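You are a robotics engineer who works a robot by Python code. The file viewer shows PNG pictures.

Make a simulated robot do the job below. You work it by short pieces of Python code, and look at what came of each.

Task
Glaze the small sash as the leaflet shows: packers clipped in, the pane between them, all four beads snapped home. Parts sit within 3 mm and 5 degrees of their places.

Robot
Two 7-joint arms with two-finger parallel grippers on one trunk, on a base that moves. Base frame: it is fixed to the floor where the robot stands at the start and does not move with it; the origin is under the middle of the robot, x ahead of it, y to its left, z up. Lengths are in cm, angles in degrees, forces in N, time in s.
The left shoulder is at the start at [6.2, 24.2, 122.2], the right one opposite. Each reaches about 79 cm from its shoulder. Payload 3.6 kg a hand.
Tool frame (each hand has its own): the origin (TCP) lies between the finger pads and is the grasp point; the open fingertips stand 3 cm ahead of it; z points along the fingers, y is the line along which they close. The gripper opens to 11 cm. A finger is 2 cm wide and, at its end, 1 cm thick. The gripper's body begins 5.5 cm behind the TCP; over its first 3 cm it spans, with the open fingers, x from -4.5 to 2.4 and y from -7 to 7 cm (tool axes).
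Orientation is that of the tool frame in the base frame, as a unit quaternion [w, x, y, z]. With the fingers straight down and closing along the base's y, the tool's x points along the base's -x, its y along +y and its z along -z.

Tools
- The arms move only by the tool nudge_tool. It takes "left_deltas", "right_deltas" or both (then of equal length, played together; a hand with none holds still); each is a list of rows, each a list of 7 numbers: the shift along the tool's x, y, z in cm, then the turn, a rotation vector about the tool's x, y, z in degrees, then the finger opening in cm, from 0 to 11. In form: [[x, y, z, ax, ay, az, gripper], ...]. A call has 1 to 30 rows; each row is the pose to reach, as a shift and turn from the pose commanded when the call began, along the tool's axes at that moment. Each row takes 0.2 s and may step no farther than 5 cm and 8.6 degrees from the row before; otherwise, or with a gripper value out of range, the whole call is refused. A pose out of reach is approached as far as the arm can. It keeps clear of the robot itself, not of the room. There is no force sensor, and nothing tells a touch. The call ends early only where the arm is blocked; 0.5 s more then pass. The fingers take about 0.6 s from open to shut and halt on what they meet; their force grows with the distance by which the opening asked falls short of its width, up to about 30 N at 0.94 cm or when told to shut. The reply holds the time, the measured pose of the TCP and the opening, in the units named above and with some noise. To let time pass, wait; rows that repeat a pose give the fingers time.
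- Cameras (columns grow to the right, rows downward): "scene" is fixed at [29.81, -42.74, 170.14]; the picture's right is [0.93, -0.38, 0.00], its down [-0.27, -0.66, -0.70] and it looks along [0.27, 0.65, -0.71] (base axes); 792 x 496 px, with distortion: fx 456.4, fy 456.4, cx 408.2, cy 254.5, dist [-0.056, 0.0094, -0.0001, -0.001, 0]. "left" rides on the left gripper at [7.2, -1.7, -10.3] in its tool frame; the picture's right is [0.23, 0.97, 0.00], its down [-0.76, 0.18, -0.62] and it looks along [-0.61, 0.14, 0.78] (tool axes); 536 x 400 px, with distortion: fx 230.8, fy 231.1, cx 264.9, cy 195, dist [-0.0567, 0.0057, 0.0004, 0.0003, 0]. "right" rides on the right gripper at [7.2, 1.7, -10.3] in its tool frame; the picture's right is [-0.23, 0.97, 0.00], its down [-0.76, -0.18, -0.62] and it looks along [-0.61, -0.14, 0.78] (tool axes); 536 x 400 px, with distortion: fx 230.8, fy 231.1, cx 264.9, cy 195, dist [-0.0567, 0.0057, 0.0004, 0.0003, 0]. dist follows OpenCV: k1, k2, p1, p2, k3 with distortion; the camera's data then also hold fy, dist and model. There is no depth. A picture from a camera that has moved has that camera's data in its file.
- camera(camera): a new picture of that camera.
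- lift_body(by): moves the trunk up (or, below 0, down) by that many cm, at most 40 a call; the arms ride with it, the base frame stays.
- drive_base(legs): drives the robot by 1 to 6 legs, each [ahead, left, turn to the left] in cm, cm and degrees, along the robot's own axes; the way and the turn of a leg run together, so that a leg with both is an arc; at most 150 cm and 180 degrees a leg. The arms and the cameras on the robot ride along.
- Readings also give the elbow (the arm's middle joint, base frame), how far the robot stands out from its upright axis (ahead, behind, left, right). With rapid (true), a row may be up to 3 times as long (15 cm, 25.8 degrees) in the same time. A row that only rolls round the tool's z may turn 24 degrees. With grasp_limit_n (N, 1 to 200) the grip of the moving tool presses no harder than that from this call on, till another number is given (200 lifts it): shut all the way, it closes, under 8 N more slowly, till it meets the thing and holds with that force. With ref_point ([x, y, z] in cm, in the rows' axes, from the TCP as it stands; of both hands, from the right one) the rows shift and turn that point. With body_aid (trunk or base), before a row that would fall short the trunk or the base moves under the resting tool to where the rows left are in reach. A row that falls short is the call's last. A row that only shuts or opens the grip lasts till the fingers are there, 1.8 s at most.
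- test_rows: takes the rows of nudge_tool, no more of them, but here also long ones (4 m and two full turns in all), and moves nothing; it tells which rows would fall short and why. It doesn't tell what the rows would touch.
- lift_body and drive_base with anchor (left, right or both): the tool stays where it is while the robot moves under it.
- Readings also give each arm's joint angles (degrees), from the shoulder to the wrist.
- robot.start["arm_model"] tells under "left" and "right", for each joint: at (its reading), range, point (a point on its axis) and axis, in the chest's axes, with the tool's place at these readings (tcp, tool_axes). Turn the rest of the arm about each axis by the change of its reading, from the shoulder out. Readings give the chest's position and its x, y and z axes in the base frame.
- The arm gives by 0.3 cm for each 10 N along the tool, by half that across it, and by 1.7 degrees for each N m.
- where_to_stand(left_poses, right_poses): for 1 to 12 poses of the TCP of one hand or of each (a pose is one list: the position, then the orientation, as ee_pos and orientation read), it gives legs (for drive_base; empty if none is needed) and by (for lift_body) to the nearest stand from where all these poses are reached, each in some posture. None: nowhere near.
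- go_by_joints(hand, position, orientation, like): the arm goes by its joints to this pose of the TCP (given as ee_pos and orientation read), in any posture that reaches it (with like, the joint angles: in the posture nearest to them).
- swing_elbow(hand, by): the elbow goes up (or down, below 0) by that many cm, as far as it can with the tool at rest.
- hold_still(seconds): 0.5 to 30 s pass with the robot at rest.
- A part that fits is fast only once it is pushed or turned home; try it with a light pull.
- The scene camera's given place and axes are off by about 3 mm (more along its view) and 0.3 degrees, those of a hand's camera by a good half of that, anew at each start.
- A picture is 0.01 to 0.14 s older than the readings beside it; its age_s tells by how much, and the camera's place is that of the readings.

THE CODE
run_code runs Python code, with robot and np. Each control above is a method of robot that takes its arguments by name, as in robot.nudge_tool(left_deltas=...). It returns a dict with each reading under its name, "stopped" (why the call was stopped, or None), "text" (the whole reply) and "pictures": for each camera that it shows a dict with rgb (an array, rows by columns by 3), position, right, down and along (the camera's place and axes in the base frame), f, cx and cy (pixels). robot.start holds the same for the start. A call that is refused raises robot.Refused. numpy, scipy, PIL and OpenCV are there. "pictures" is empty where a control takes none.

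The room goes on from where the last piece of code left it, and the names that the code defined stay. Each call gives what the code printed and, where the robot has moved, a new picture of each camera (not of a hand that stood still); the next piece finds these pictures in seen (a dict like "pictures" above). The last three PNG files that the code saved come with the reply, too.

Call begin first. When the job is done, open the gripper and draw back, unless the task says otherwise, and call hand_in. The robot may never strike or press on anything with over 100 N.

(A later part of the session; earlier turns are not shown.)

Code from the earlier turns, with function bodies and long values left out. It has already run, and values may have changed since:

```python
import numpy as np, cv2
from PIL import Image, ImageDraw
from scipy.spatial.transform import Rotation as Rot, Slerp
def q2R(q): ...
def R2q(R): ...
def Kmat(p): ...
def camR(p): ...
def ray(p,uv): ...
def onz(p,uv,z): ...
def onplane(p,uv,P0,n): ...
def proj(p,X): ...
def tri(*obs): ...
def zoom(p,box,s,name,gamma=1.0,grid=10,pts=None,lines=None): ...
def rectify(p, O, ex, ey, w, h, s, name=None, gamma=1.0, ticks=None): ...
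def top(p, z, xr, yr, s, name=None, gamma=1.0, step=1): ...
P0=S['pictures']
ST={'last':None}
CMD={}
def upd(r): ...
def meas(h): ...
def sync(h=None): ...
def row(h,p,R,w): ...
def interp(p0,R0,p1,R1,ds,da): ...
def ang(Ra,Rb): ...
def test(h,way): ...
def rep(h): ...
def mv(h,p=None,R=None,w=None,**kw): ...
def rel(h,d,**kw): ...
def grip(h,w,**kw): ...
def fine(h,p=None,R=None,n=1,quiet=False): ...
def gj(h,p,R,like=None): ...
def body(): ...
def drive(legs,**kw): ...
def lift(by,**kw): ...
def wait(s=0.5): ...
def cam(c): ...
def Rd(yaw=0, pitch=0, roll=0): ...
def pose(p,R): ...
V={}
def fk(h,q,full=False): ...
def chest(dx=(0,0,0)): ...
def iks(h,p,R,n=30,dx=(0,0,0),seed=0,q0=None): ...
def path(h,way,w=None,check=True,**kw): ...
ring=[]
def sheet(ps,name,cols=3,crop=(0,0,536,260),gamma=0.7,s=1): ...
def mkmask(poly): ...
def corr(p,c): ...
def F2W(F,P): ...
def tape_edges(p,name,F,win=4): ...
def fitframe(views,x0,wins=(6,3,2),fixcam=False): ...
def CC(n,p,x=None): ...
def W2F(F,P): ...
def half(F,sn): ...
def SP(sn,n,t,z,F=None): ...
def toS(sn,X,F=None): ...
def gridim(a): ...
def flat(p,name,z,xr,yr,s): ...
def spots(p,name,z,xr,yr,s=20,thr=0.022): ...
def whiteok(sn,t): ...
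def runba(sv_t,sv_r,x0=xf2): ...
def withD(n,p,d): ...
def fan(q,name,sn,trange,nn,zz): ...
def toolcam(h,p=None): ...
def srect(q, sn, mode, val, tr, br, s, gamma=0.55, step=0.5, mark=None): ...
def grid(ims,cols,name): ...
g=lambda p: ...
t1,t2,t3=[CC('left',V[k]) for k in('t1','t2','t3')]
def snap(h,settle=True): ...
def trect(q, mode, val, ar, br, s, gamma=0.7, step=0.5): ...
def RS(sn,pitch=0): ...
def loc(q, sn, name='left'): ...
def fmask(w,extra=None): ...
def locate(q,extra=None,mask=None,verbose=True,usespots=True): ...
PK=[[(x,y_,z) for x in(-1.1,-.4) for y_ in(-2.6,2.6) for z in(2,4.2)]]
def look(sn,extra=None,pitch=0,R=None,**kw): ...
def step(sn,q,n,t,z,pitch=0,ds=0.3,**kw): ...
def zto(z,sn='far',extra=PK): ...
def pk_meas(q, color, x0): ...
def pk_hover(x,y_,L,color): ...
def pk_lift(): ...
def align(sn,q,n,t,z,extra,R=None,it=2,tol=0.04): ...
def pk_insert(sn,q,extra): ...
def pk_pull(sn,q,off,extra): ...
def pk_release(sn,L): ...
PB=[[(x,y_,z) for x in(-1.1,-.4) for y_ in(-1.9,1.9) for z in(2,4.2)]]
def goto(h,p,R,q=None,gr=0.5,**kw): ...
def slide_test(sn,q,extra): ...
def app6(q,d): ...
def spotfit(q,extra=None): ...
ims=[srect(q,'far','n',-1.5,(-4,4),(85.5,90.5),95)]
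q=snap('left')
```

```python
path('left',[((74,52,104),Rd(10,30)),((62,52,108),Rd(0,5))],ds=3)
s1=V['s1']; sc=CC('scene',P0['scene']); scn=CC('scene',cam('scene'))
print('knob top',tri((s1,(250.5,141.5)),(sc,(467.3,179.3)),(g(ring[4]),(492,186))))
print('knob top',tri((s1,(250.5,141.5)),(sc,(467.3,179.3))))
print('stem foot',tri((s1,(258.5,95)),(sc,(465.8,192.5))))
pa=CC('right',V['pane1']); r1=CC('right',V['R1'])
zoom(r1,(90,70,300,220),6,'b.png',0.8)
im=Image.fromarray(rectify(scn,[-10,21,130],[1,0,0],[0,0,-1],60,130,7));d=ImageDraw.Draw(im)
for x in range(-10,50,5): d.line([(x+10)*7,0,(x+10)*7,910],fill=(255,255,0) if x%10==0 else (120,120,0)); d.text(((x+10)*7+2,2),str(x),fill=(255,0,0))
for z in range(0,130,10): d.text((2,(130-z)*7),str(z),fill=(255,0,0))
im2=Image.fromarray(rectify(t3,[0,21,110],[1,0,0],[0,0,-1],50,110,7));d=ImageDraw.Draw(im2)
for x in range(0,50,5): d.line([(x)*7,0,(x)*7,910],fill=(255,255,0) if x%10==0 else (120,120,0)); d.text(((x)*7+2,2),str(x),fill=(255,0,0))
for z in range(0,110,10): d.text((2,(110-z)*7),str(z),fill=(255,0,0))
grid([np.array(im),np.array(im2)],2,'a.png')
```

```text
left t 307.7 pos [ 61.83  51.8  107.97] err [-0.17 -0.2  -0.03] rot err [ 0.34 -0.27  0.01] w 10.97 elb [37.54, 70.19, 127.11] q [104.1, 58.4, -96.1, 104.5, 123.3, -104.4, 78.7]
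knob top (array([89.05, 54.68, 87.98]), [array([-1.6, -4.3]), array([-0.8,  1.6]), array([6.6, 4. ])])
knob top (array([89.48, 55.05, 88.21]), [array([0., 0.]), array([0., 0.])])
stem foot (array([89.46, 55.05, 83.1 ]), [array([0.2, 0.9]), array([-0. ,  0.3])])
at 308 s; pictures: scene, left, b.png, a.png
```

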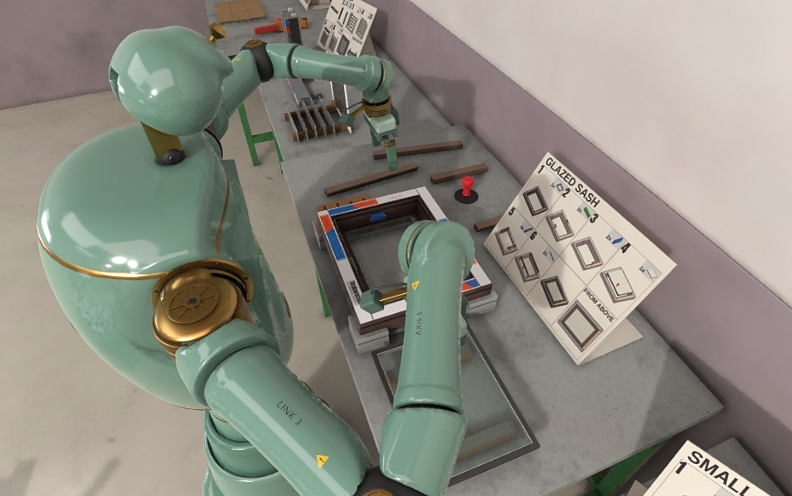

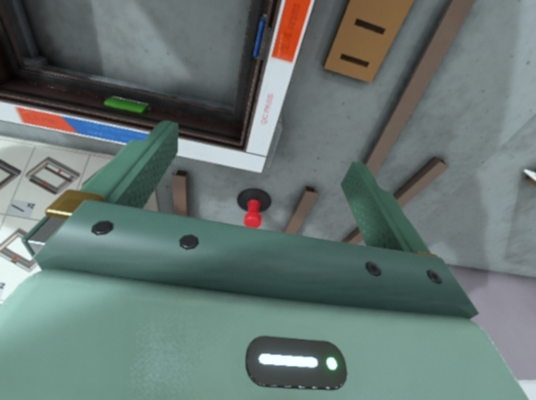

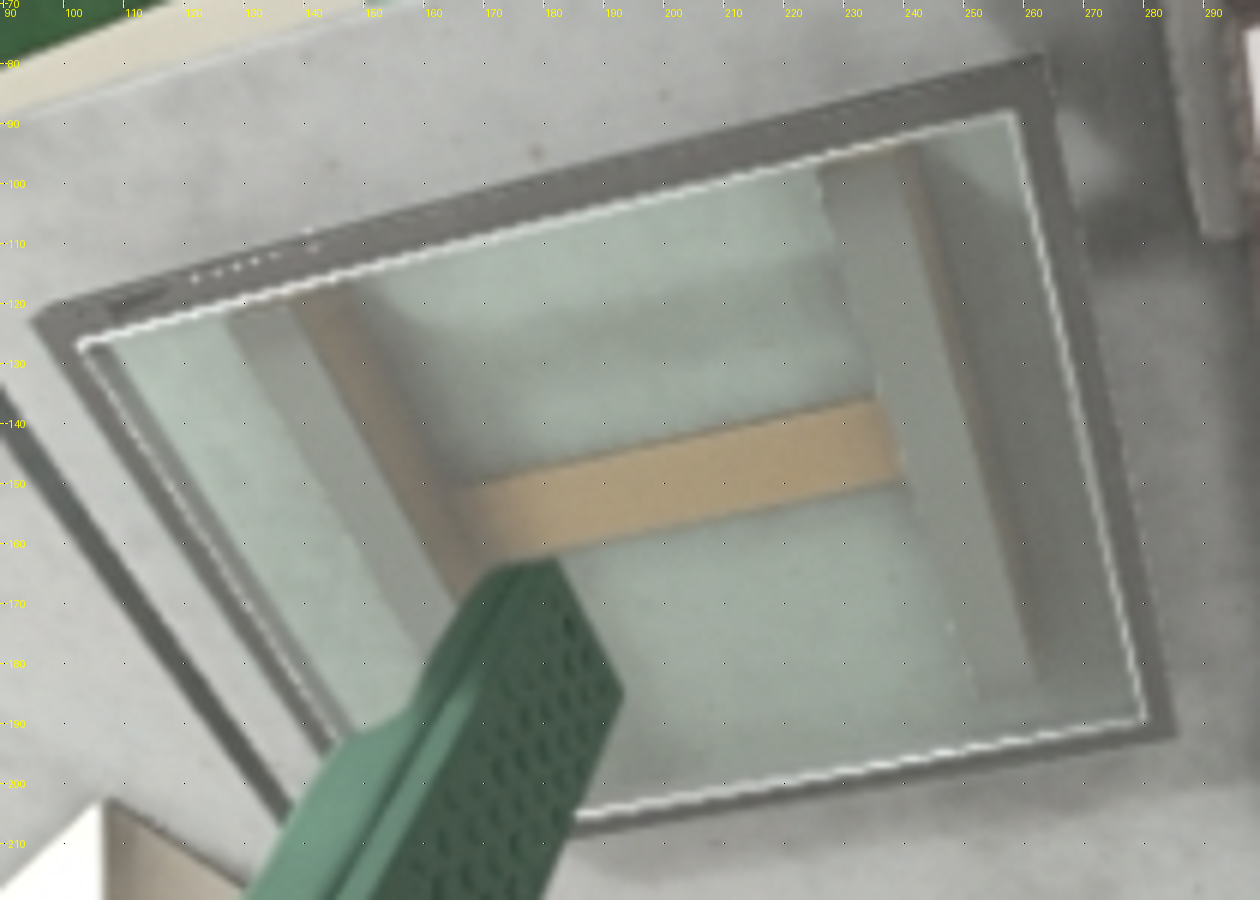

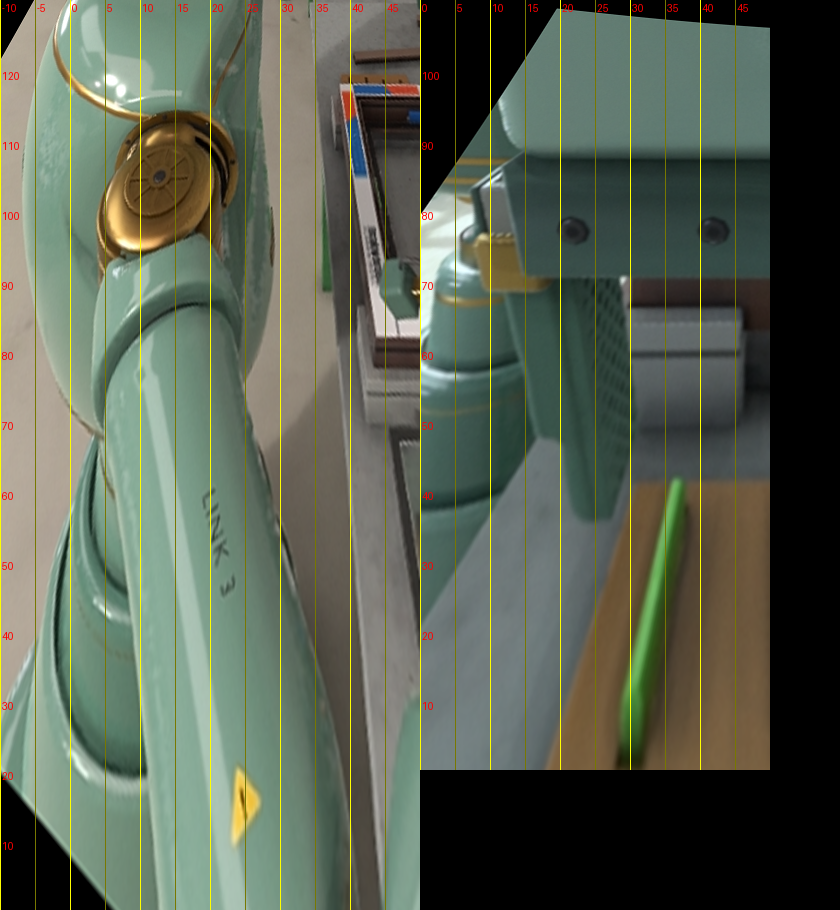

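```python
SK=np.array([89.47,55.05,88.2])
drive([[6,19,0],[0,0,-45]])
print(meas('left')[0],meas('right')[0])
path('left',[((80,45,106),Rd(-30)),(SK+[0,0,7],Rd(-20))],w=7,ds=3)
q=snap('left'); V['s2']=q
top(q,88.2,(84,95),(49,61),80,'a.png',0.7,1)
```

```text
base [19.88, 40.26, -44.6] chest [22.32, 37.57, 124.57] [0.0711, -0.07, 0.995] out [52.2, 30.6, 56.1, 59.3] travel [-36.0, 40.3]
[ 75.53  27.99 107.99] [ 23.6   -4.34 112.04]
left t 315.0 pos [89.6  54.96 95.12] err [ 0.13 -0.09 -0.08] rot err [-0.38 -0.17 -0.04] w 6.97 elb [66.65, 70.62, 123.27] q [87.9, 83.4, -100.5, 79.7, 117.2, -84.9, 45.3]
at 316 s; pictures: scene, right, left, a.png
```

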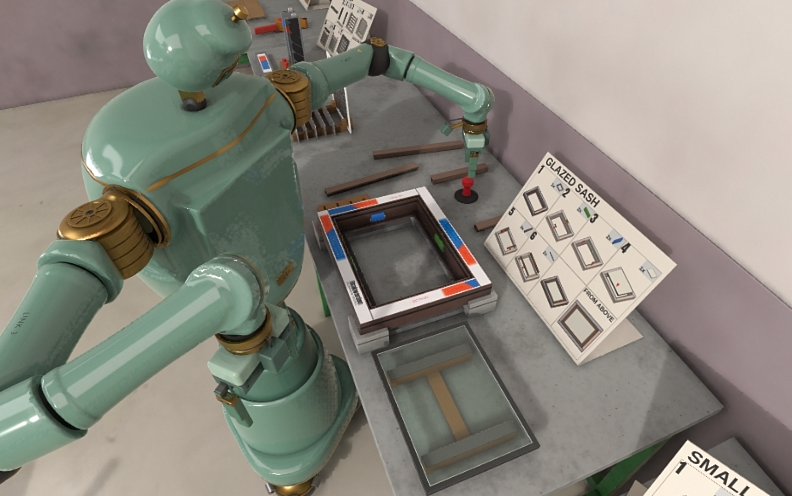

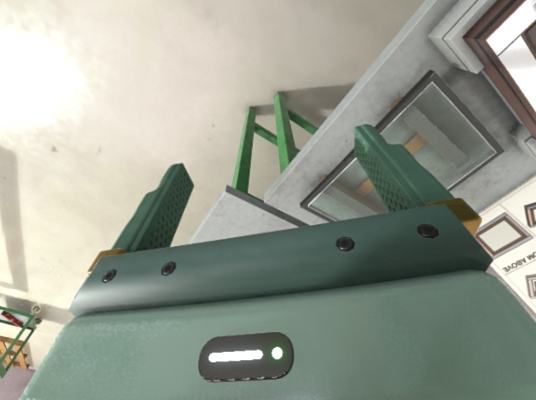

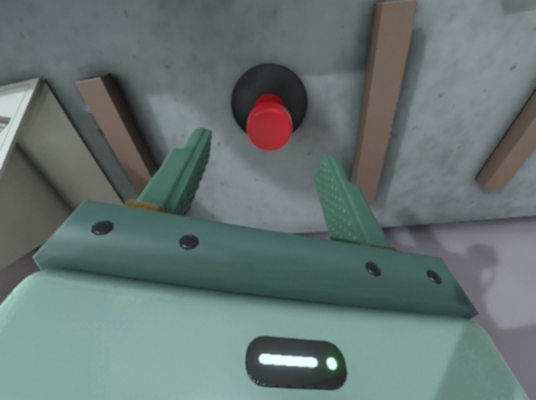

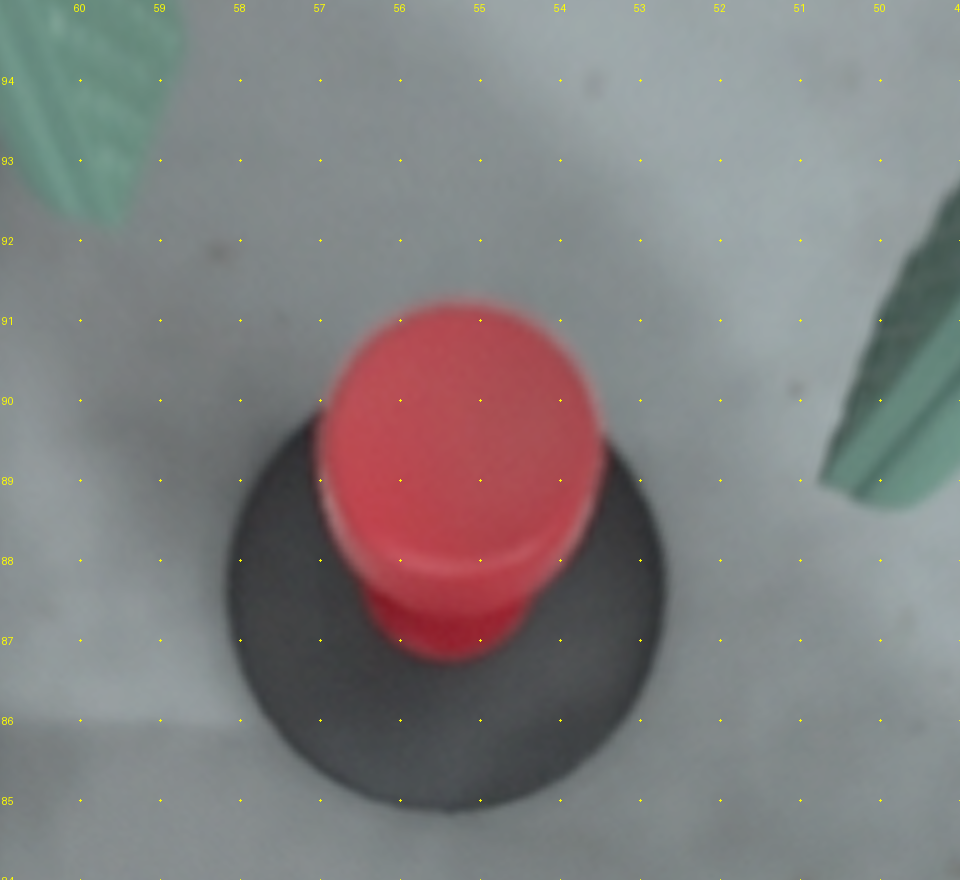

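```python
SK=np.array([89.52,55.24,88.2]); RSK=Rd(-20)
goto('left',SK+[0,0,-0.4],RSK,q,ds=1.5,w=6)
q=snap('left'); print(q['tp'])
a=trect(q,'z',q['tp'][2]-88.2,(-4.5,4.5),(-3,4),100)
grip('left',0,grasp_limit_n=200); wait()
SKcmd=CMD['left']; q=snap('left'); SKtp=q['tp']; print(q['tp'],q['w'])
for dz in (0.2,0.3):
    rel('left',(0,0,dz),ds=0.1)
q=snap('left'); print(q['tp'])
grid([a,trect(q,'z',-0.4,(-4.5,4.5),(-3,4),100)],2,'a.png')
```

```text
left t 317.1 pos [89.46 55.12 87.89] err [ 0.06 -0.2   0.07] rot err [-0.09 -0.1   0.07] w 6.04 elb [68.26, 68.17, 121.34] q [85.3, 77.8, -111.5, 73.1, 116.8, -69.4, 37.4]
[89.45 55.2  87.92]
left t 318.6 pos [89.45 55.13 87.87] err [ 0.05 -0.19  0.05] rot err [-0.09 -0.1   0.07] w 3.43 elb [68.06, 68.35, 121.4] q [85.3, 78.0, -111.4, 73.4, 116.6, -69.3, 37.6]
[89.42 55.21 87.9 ] 3.43
left t 320.4 pos [89.46 55.13 87.87] err [ 0.06 -0.19 -0.15] rot err [-0.07  0.01  0.07] w 3.43 elb [67.78, 68.64, 121.39] q [85.3, 78.1, -111.4, 73.5, 116.6, -69.5, 37.7]
left t 321.1 pos [89.45 55.13 87.88] err [ 0.05 -0.19 -0.44] rot err [-0.07  0.01  0.07] w 3.43 elb [67.92, 68.54, 121.47] q [85.4, 78.1, -111.3, 73.7, 116.5, -69.6, 37.9]
[89.42 55.2  87.9 ]
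at 322 s; pictures: scene, left, a.png
```

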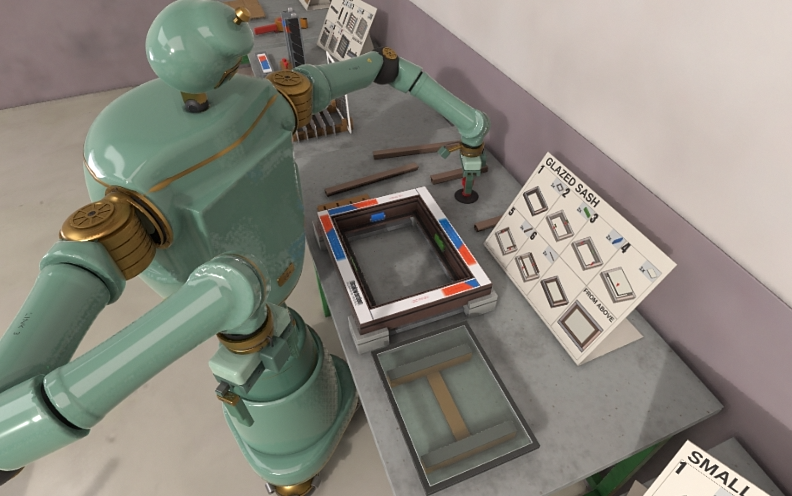

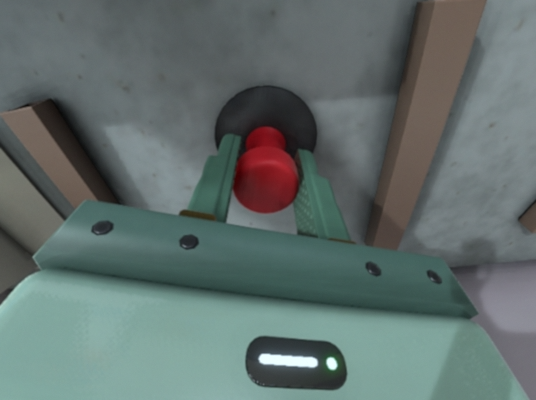

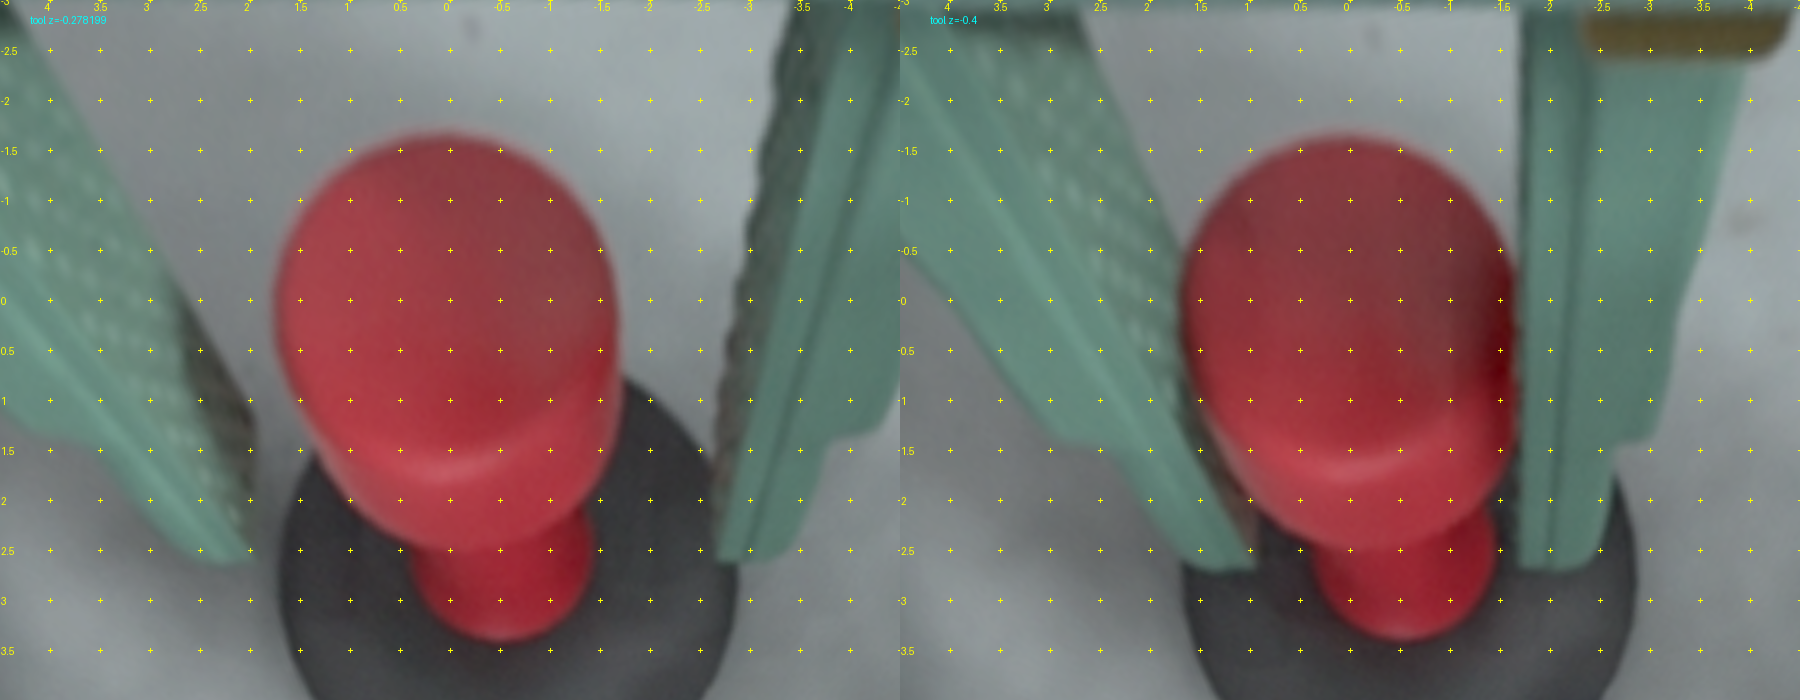

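```python
def tilt(base,piv,axis,deg,up=0):
    p,R=base; dR=Rot.from_rotvec(np.radians(deg)*np.array(axis,float)).as_matrix()
    return piv+dR@(p-piv)+[0,0,up], dR@R
ex,ey=RSK[:,0],RSK[:,1]
piv=np.r_[SK[:2],82]+3.75*ey; ax=np.cross([0,0,1],ey)
for deg in (0,1,2,3):
    p,R=tilt(SKcmd,piv,ax,deg,0.1); mv('left',p,R,ds=0.2,da=0.5)
    print('  tilt meas',np.degrees(Rot.from_matrix(meas('left')[1]@SKcmd[1].T).as_rotvec())@ax)
q=snap('left')
grid([trect(q,'z',-0.4,(-4.5,4.5),(-3,6),90)],1,'a.png')
```

```text
left t 322.8 pos [89.44 55.14 87.88] err [ 0.04 -0.18 -0.04] rot err [-0.09 -0.1   0.07] w 3.43 elb [67.95, 68.35, 121.6] q [85.3, 78.2, -111.2, 73.7, 116.4, -69.5, 37.9]
  tilt meas 0.04895579354102774
left t 323.6 pos [89.44 55.29 87.92] err [ 0.   -0.13 -0.06] rot err [ 0.08 -0.19  0.07] w 3.43 elb [68.09, 68.71, 121.18] q [85.0, 78.3, -111.0, 73.4, 117.2, -69.2, 36.9]
  tilt meas 0.8587349544774261
left t 324.2 pos [89.43 55.33 87.95] err [-0.04 -0.19 -0.1 ] rot err [ 0.48 -0.32  0.07] w 3.43 elb [68.03, 68.65, 121.24] q [84.8, 78.4, -110.8, 72.9, 118.2, -69.0, 35.7]
  tilt meas 1.4427981449256664
left t 324.8 pos [89.52 55.49 88.1 ] err [ 0.01 -0.13 -0.01] rot err [ 0.67 -0.3  -0.04] w 3.43 elb [67.76, 68.42, 121.37] q [84.5, 78.7, -110.5, 72.5, 119.5, -68.9, 34.3]
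  tilt meas 2.2720825256265957
at 325 s; pictures: scene, a.png
```

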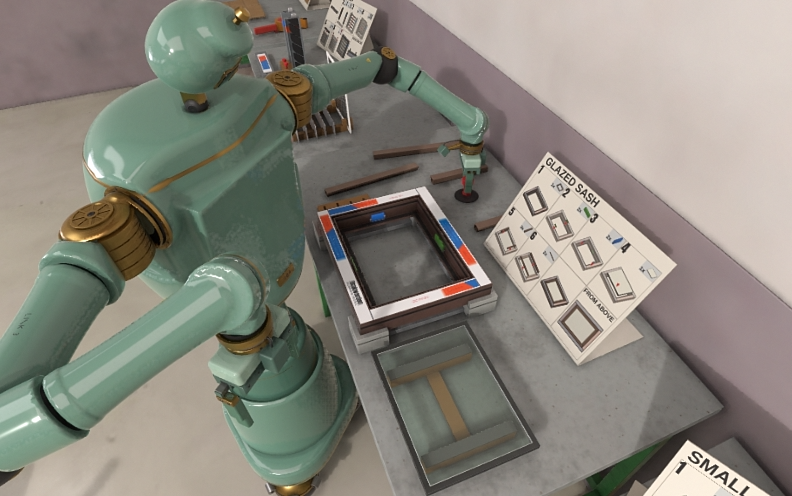

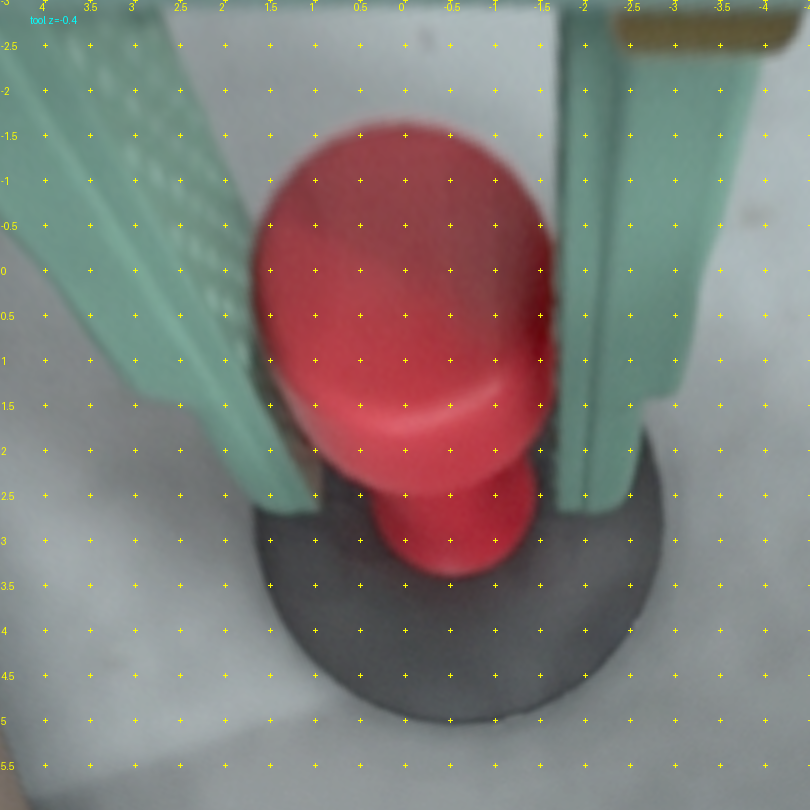

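```python
for deg in (3,5,7,9,12,15):
    p,R=tilt(SKcmd,piv,ax,deg,0.35); mv('left',p,R,ds=0.2,da=1,quiet=True)
    pm,Rm=meas('left'); print(deg,'tilt meas %.2f'%(np.degrees(Rot.from_matrix(Rm@SKcmd[1].T).as_rotvec())@ax),'err',pm-p)
    if pm[2]-p[2]>-0.05: break
q=snap('left')
grid([trect(q,'z',-0.4,(-4.5,4.5),(-3,6),90)],1,'a.png')
```

```text
3 tilt meas 2.27 err [-0.   -0.13 -0.26]
5 tilt meas 4.50 err [-0.03 -0.24 -0.33]
7 tilt meas 6.38 err [-0.15 -0.44 -0.4 ]
9 tilt meas 8.12 err [-0.12 -0.5  -0.38]
12 tilt meas 11.26 err [-0.01 -0.6  -0.38]
15 tilt meas 15.23 err [-0.01  0.1   0.1 ]
at 330 s; pictures: scene, left, a.png
```

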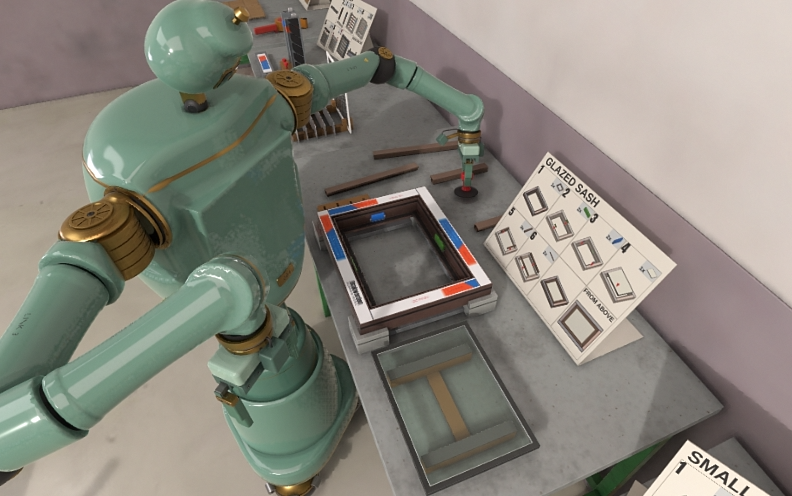

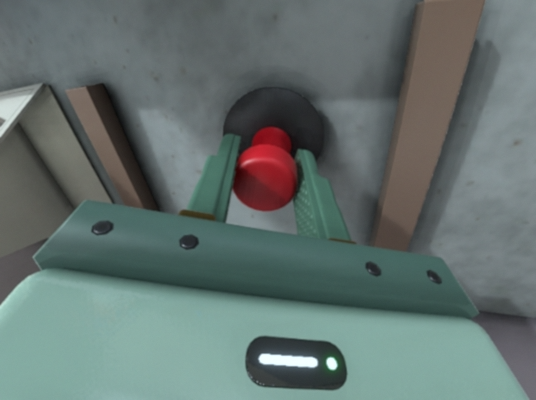

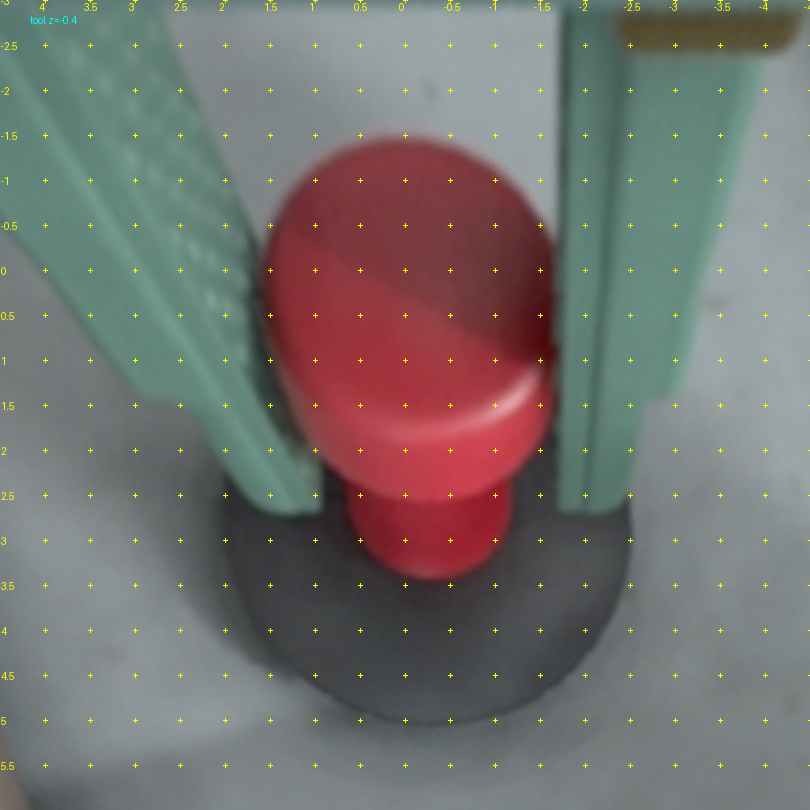

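```python
R6=Rot.from_rotvec(np.radians(6)*ax).as_matrix()@SKcmd[1]
mv('left',SKcmd[0]+[0,0,1.2],R6,ds=0.4,da=2)
for z in (0.7,0.5,0.35,0.2):
    mv('left',SKcmd[0]+[0,0,z],R6,ds=0.2,quiet=True); print(z,meas('left')[0]-CMD['left'][0])
    if (meas('left')[0]-CMD['left'][0])[2]>0.17: break
grip('left',6); wait()
mv('left',SKcmd[0],SKcmd[1],ds=0.3,da=2)
q=snap('left'); print(q['tp'])
grid([trect(q,'z',q['tp'][2]-88.2,(-4.5,4.5),(-3,6),90)],1,'a.png')
```

```text
left t 331.9 pos [89.42 55.31 89.08] err [ 0.02 -0.01  0.06] rot err [-0.25 -0.07  0.17] w 3.49 elb [67.54, 69.63, 121.76] q [83.7, 80.1, -107.9, 72.1, 123.8, -70.1, 31.2]
0.7 [ 0.08 -0.04 -0.  ]
0.5 [0.05 0.02 0.15]
0.35 [-0.05 -0.01  0.1 ]
0.2 [0.03 0.05 0.07]
left t 334.9 pos [89.39 55.37 88.09] err [-0.01  0.05  0.07] rot err [-0.25 -0.07  0.17] w 6.01 elb [67.72, 69.04, 121.28] q [82.2, 79.1, -108.1, 70.9, 124.1, -68.3, 29.9]
left t 336.5 pos [89.36 55.17 87.86] err [-0.04 -0.15  0.04] rot err [-0.05  0.13  0.07] w 6.01 elb [68.09, 68.45, 121.41] q [83.5, 78.1, -109.1, 73.4, 116.3, -70.1, 38.0]
[89.37 55.18 87.87]
at 337 s; pictures: scene, left, a.png
```

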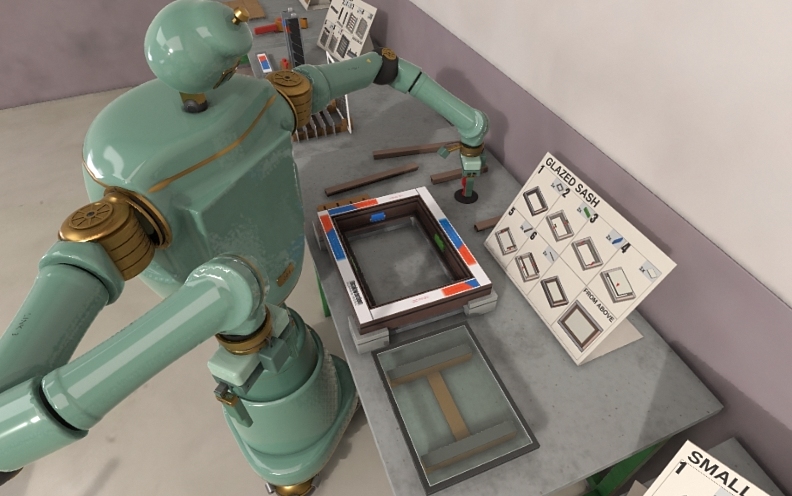

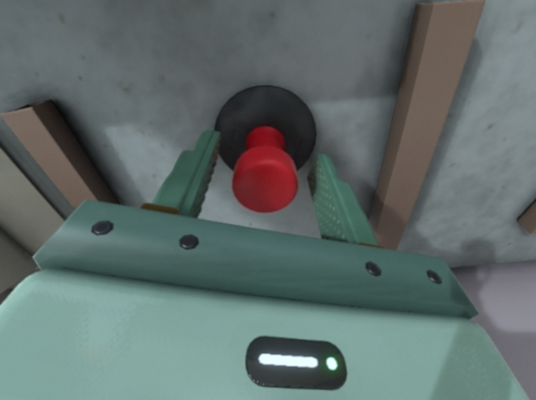

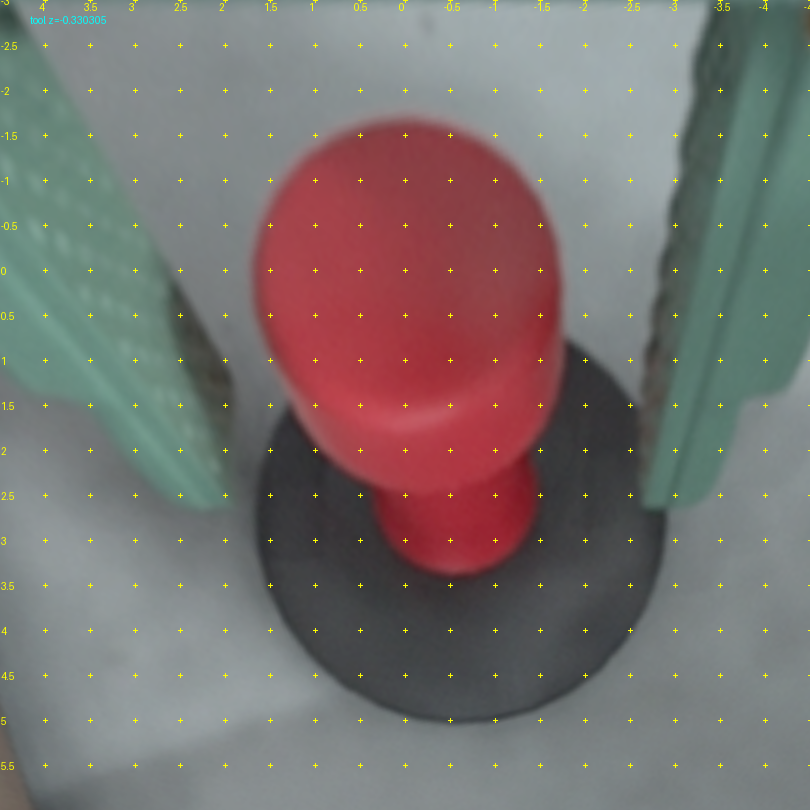

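```python
grip('left',0); wait()
z0=meas('left')[0][2]
for dz in (0.2,0.4,0.6,0.8,1.0,1.2):
    mv('left',SKcmd[0]+[0,0,dz],ds=0.1,quiet=True); rise=meas('left')[0][2]-z0; print(dz,'rise %.2f'%rise,ST['last']['time_s'])
    if rise>dz-0.12 and dz>0.3: break
q=snap('left')
grid([trect(q,'z',-0.33,(-4.5,4.5),(-3,6),90)],1,'a.png')
```

```text
left t 338.1 pos [89.35 55.19 87.83] err [-0.05 -0.13  0.01] rot err [-0.05  0.13  0.07] w 3.44 elb [68.09, 68.45, 121.41] q [83.4, 78.1, -109.0, 73.4, 116.3, -70.1, 38.0]
0.2 rise 0.22 339.2
0.4 rise 0.37 339.9
at 340 s; pictures: scene, left, a.png
```

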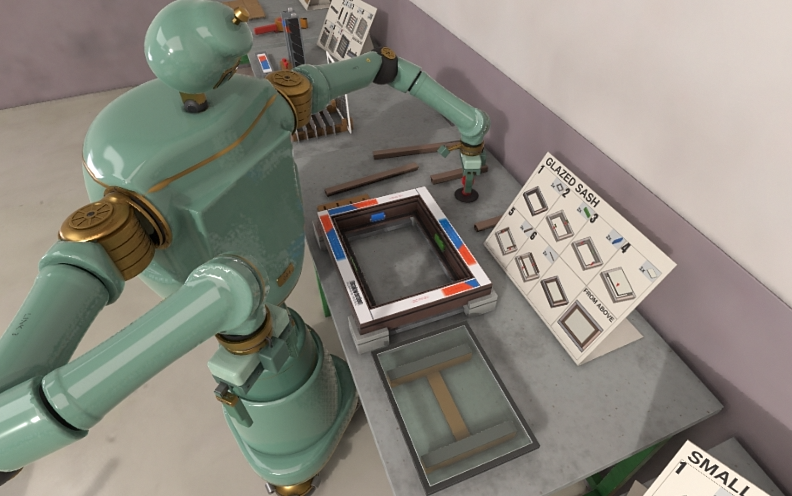

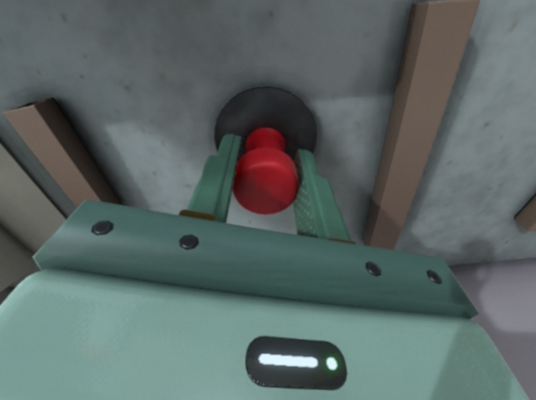

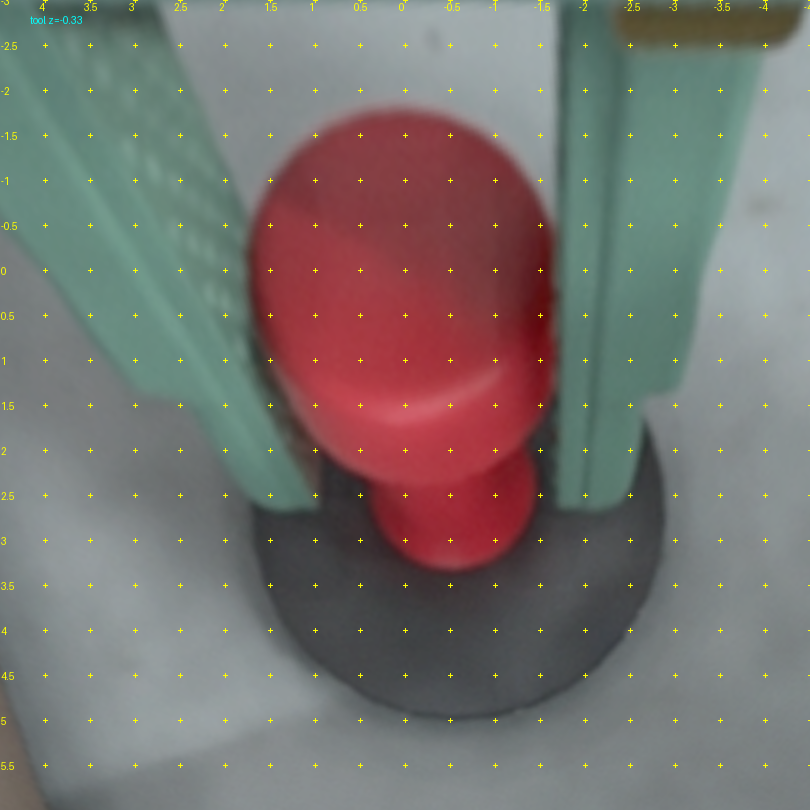

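```python
mv('left',SKcmd[0]+[0,0,1.5],ds=0.5,quiet=True)
for dz in (0.2,0,-0.15,-0.4):
    mv('left',SKcmd[0]+[0,0,dz],ds=0.2,quiet=True); print(dz,'rise %.2f'%(meas('left')[0][2]-z0))
wait()
for dz in (0,0.3,0.5,0.7,0.9,1.1):
    mv('left',SKcmd[0]+[0,0,dz],ds=0.1,quiet=True); rise=meas('left')[0][2]-z0; print(dz,'rise %.2f'%rise,ST['last']['time_s'])
    if rise>dz-0.12 and dz>0.25: break
q=snap('left')
grid([trect(q,'z',-0.33,(-4.5,4.5),(-3,6),90)],1,'a.png')
```

```text
0.2 rise 0.23
0 rise 0.00
-0.15 rise 0.00
-0.4 rise 0.00
0 rise 0.01 346.2
0.3 rise 0.01 346.9
0.5 rise 0.02 347.4
0.7 rise 0.03 347.9
0.9 rise 0.04 348.4
1.1 rise 0.05 348.9
at 349 s; pictures: scene, left, a.png
```

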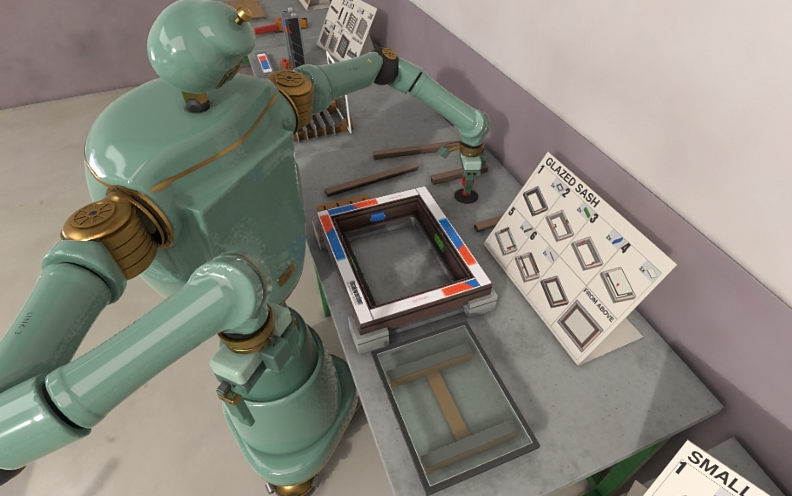

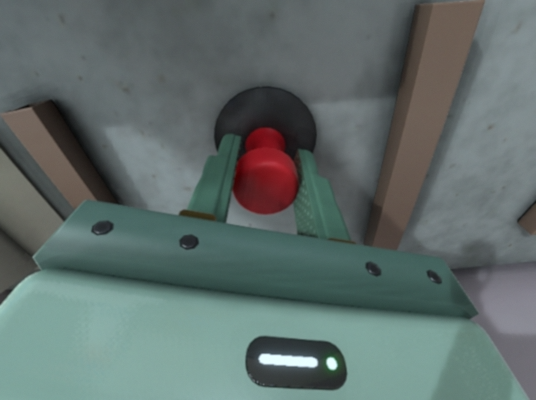

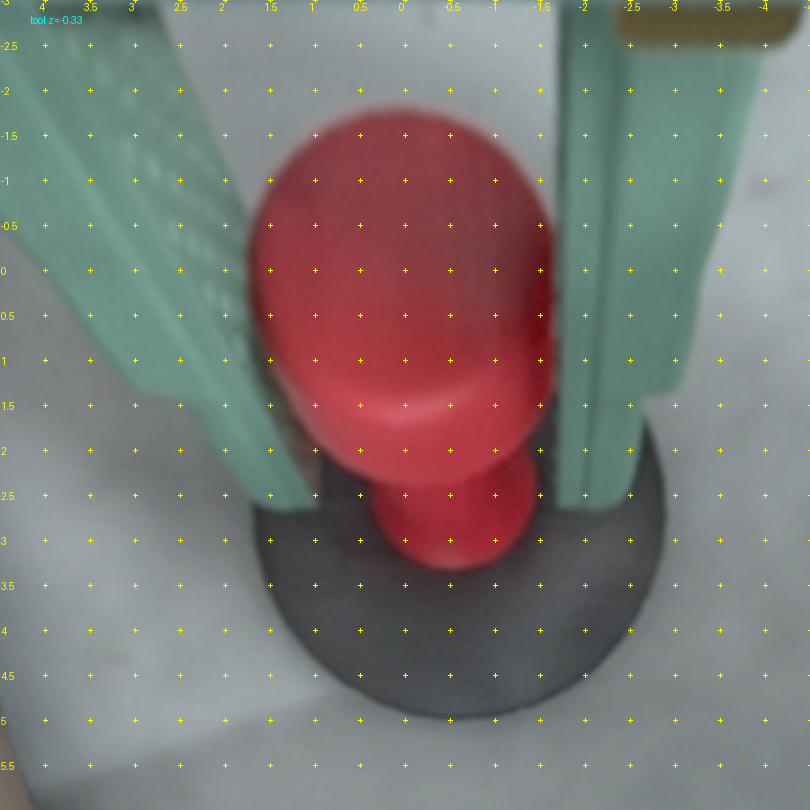

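```python
mv('left',SKcmd[0]+[0,0,0.0],ds=0.3,quiet=True)
def cupy(q):
    im=trect(q,'z',5.7,(-5,5),(1.2,3.0),40,gamma=1.0,step=100).astype(float)[30:45].mean(0).mean(1)
    m=im<(np.percentile(im,15)+np.percentile(im,95))/2; j=np.nonzero(m)[0]; return 5-(j.min()+j.max()+1)/2/40
def flow(qa,qb):
    # shift of the bench seen in qb against qa, by the given camera poses
    xr=(SK[0]-8,SK[0]-1); yr=(SK[1]-9,SK[1]-4.5)
    f=lambda q: rectify(q,[xr[1],yr[1],82],[0,-1,0],[-1,0,0],yr[1]-yr[0],xr[1]-xr[0],20).astype(np.float32).mean(2)
    A,B=[cv2.GaussianBlur(x,(0,0),1.5)/cv2.GaussianBlur(x,(0,0),10)-1 for x in(f(qa),f(qb))]
    (dx,dy),r=cv2.phaseCorrelate(A,B,cv2.createHanningWindow(A.shape[::-1],cv2.CV_32F)); return np.array([-dy/20,-dx/20]),r
q0=snap('left'); p00=meas('left')[0]; e0=p00-CMD['left'][0]; print(cupy(q0),e0)
for deg in (2,4,5,6,7,8,9,10,11,12,13,14,16):
    p,R=tilt(SKcmd,piv,ax,deg,0.0); mv('left',p,R,ds=0.2,da=1,quiet=True); q=snap('left')
    pm,Rm=meas('left'); e=pm-p-e0; th=np.degrees(Rot.from_matrix(Rm@SKcmd[1].T).as_rotvec())@ax
    print(deg,'hand tilt %.2f'%th,'err lat %.2f z %.2f'%(e@ey,e[2]),'moved lat %.2f z %.2f'%((pm-p00)@ey,pm[2]-p00[2]),'cup y %.2f'%cupy(q),'w',q['w'])
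    if deg>6 and e@ey>-0.08 and deg-th<0.2: break
```

```text
-0.012500000000000178 [-0.01 -0.2   0.06]
2 hand tilt 1.73 err lat 0.05 z -0.07 moved lat 0.25 z 0.06 cup y -0.05 w 3.44
4 hand tilt 3.55 err lat -0.04 z 0.03 moved lat 0.37 z 0.27 cup y -0.03 w 3.46
5 hand tilt 4.61 err lat -0.08 z 0.01 moved lat 0.44 z 0.31 cup y 0.04 w 3.46
6 hand tilt 5.69 err lat -0.15 z -0.02 moved lat 0.48 z 0.34 cup y 0.10 w 3.46
7 hand tilt 7.06 err lat -0.22 z -0.09 moved lat 0.51 z 0.32 cup y 0.21 w 3.47
8 hand tilt 8.10 err lat -0.28 z -0.09 moved lat 0.57 z 0.37 cup y 0.33 w 3.47
9 hand tilt 9.05 err lat -0.31 z -0.10 moved lat 0.65 z 0.41 cup y 0.36 w 3.47
10 hand tilt 9.90 err lat -0.28 z -0.07 moved lat 0.79 z 0.49 cup y 0.40 w 3.48
11 hand tilt 10.94 err lat -0.48 z 0.01 moved lat 0.70 z 0.61 cup y 0.46 w 3.49
12 hand tilt 12.06 err lat -0.36 z 0.02 moved lat 0.93 z 0.66 cup y 0.56 w 3.5
13 hand tilt 12.84 err lat -0.47 z 0.08 moved lat 0.94 z 0.77 cup y 0.59 w 3.5
14 hand tilt 13.67 err lat -0.48 z 0.13 moved lat 1.03 z 0.85 cup y 0.65 w 3.49
16 hand tilt 15.65 err lat -0.64 z 0.13 moved lat 1.10 z 0.93 cup y 0.76 w 3.52
at 364 s; pictures: scene, right, left
```

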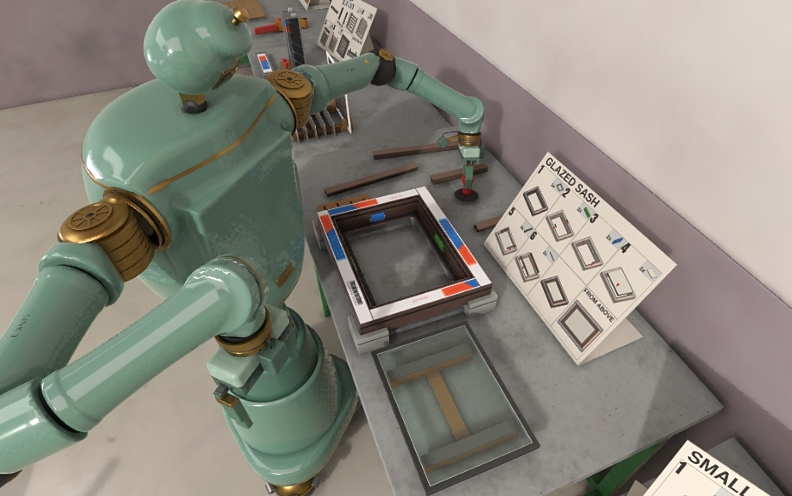

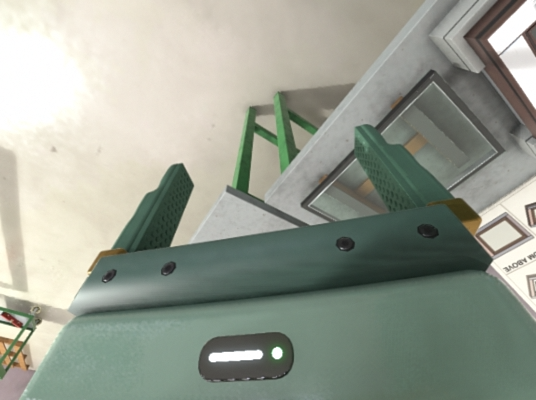

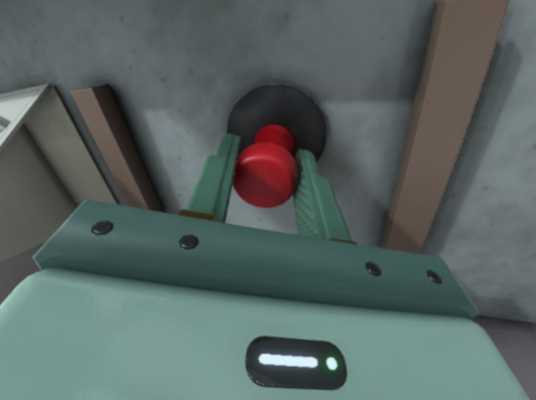

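```python
pm,Rm=meas('left'); base2=(CMD['left'][0]-0.75*ey+[0,0,-0.15],Rot.from_rotvec(np.radians(-3)*ax).as_matrix()@CMD['left'][1])
mv('left',*base2,ds=0.2,da=1,quiet=True)
def st(tag):
    q=snap('left'); pm,Rm=meas('left'); e=pm-CMD['left'][0]-e0; th=np.degrees(Rot.from_matrix(Rm@SKcmd[1].T).as_rotvec())@ax
    print(tag,'hand tilt %.2f'%th,'err lat %.2f z %.2f'%(e@ey,e[2]),'moved lat %.2f z %.2f'%((pm-p00)@ey,pm[2]-p00[2]),'cup y %.2f'%cupy(q),'w',q['w']); return q,e
q,e=st('relaxed'); ims=[trect(q,'z',-0.33,(-4.5,4.5),(-3,6),70)]
for dz in (0.3,0.5,0.7,0.9,1.1):
    mv('left',base2[0]+[0,0,dz],ds=0.1,quiet=True); q,e=st(dz)
    if e[2]>-0.1 and dz>0.4: break
ims.append(trect(q,'z',-0.33,(-4.5,4.5),(-3,6),70)); grid(ims,2,'a.png')
```

```text
relaxed hand tilt 12.98 err lat -0.25 z 0.19 moved lat 0.75 z 0.84 cup y 0.72 w 3.52
0.3 hand tilt 12.88 err lat -0.20 z -0.15 moved lat 0.80 z 0.80 cup y 0.72 w 3.52
0.5 hand tilt 12.82 err lat -0.19 z -0.32 moved lat 0.81 z 0.83 cup y 0.71 w 3.52
0.7 hand tilt 12.79 err lat -0.19 z -0.50 moved lat 0.81 z 0.85 cup y 0.70 w 3.52
0.9 hand tilt 12.91 err lat -0.19 z -0.67 moved lat 0.81 z 0.88 cup y 0.71 w 3.51
1.1 hand tilt 12.73 err lat -0.08 z -0.84 moved lat 0.92 z 0.91 cup y 0.71 w 3.5
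at 371 s; pictures: scene, left, a.png
```

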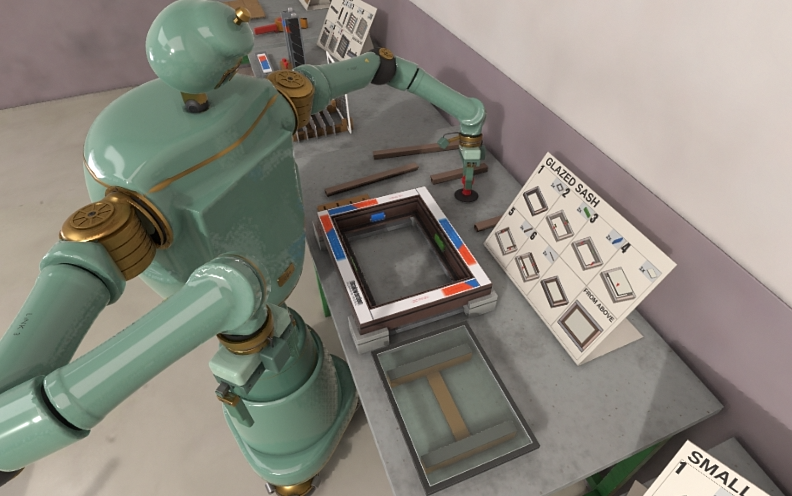

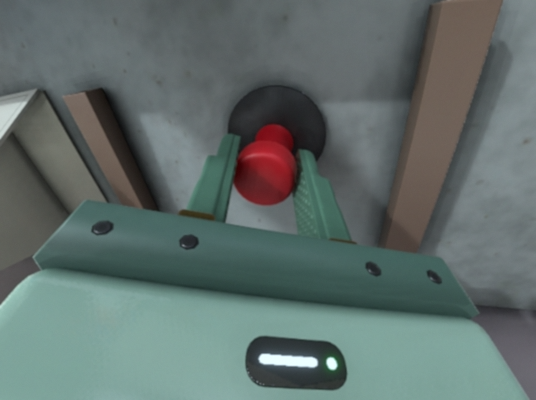

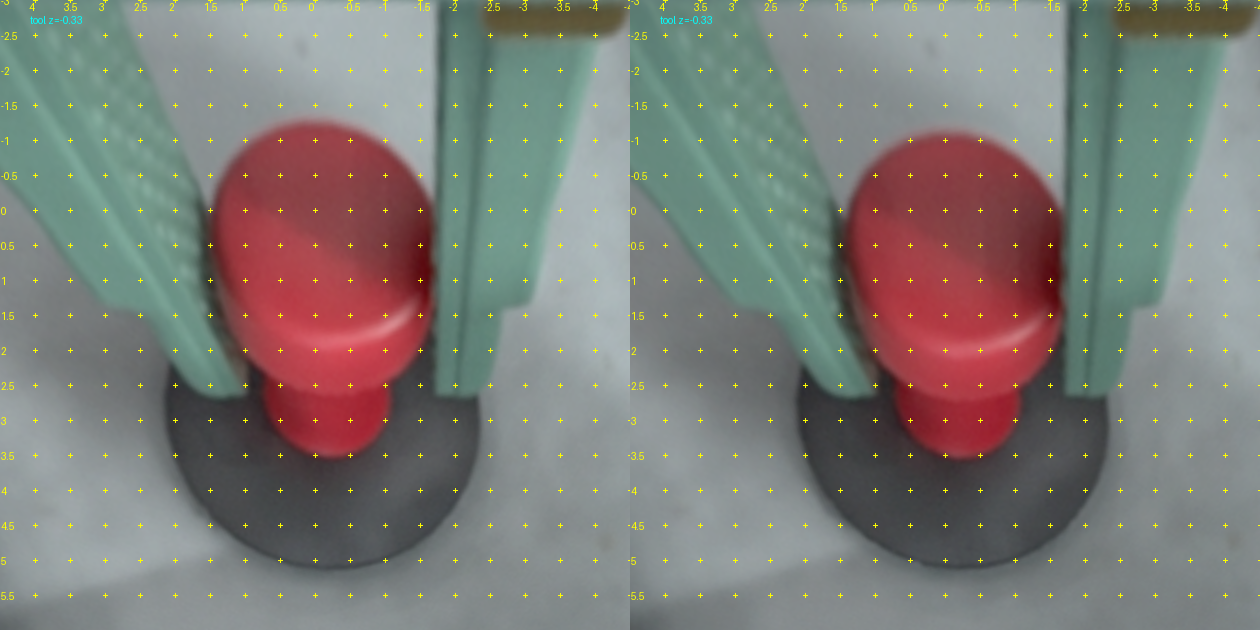

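```python
mv('left',base2[0]+[0,0,0.1]-0.3*ey,ds=0.3,quiet=True)
grip('left',6,quiet=True); wait()
mv('left',SKcmd[0],SKcmd[1],ds=0.3,da=2,quiet=True)
q=snap('left'); ims=[trect(q,'z',-0.33,(-4.5,4.5),(-3,6),70)]
grip('left',0,quiet=True); wait()
p00=meas('left')[0]; e0=p00-CMD['left'][0]
for tw in (0,3,6,10,15,20):
    mv('left',SKcmd[0]+[0,0,0.3],Rot.from_euler('z',tw,degrees=True).as_matrix()@SKcmd[1],ds=0.2,da=1.5,quiet=True)
    pm,Rm=meas('left'); print(tw,'rot',np.degrees(Rot.from_matrix(Rm@SKcmd[1].T).as_rotvec()),'rise %.2f'%(pm[2]-p00[2]))
    if pm[2]-p00[2]>0.2: break
q=snap('left'); ims.append(trect(q,'z',-0.33,(-4.5,4.5),(-3,6),70)); grid(ims,2,'a.png')
```

```text
0 rot [ 0.04 -0.01  0.07] rise 0.00
3 rot [-0.12  0.37  1.8 ] rise 0.02
6 rot [-0.16  0.14  5.17] rise -0.04
10 rot [-0.19 -0.09  9.09] rise 0.00
15 rot [-0.13  0.24 14.03] rise 0.01
20 rot [-0.11  0.34 18.96] rise 0.14
at 382 s; pictures: scene, left, a.png
```

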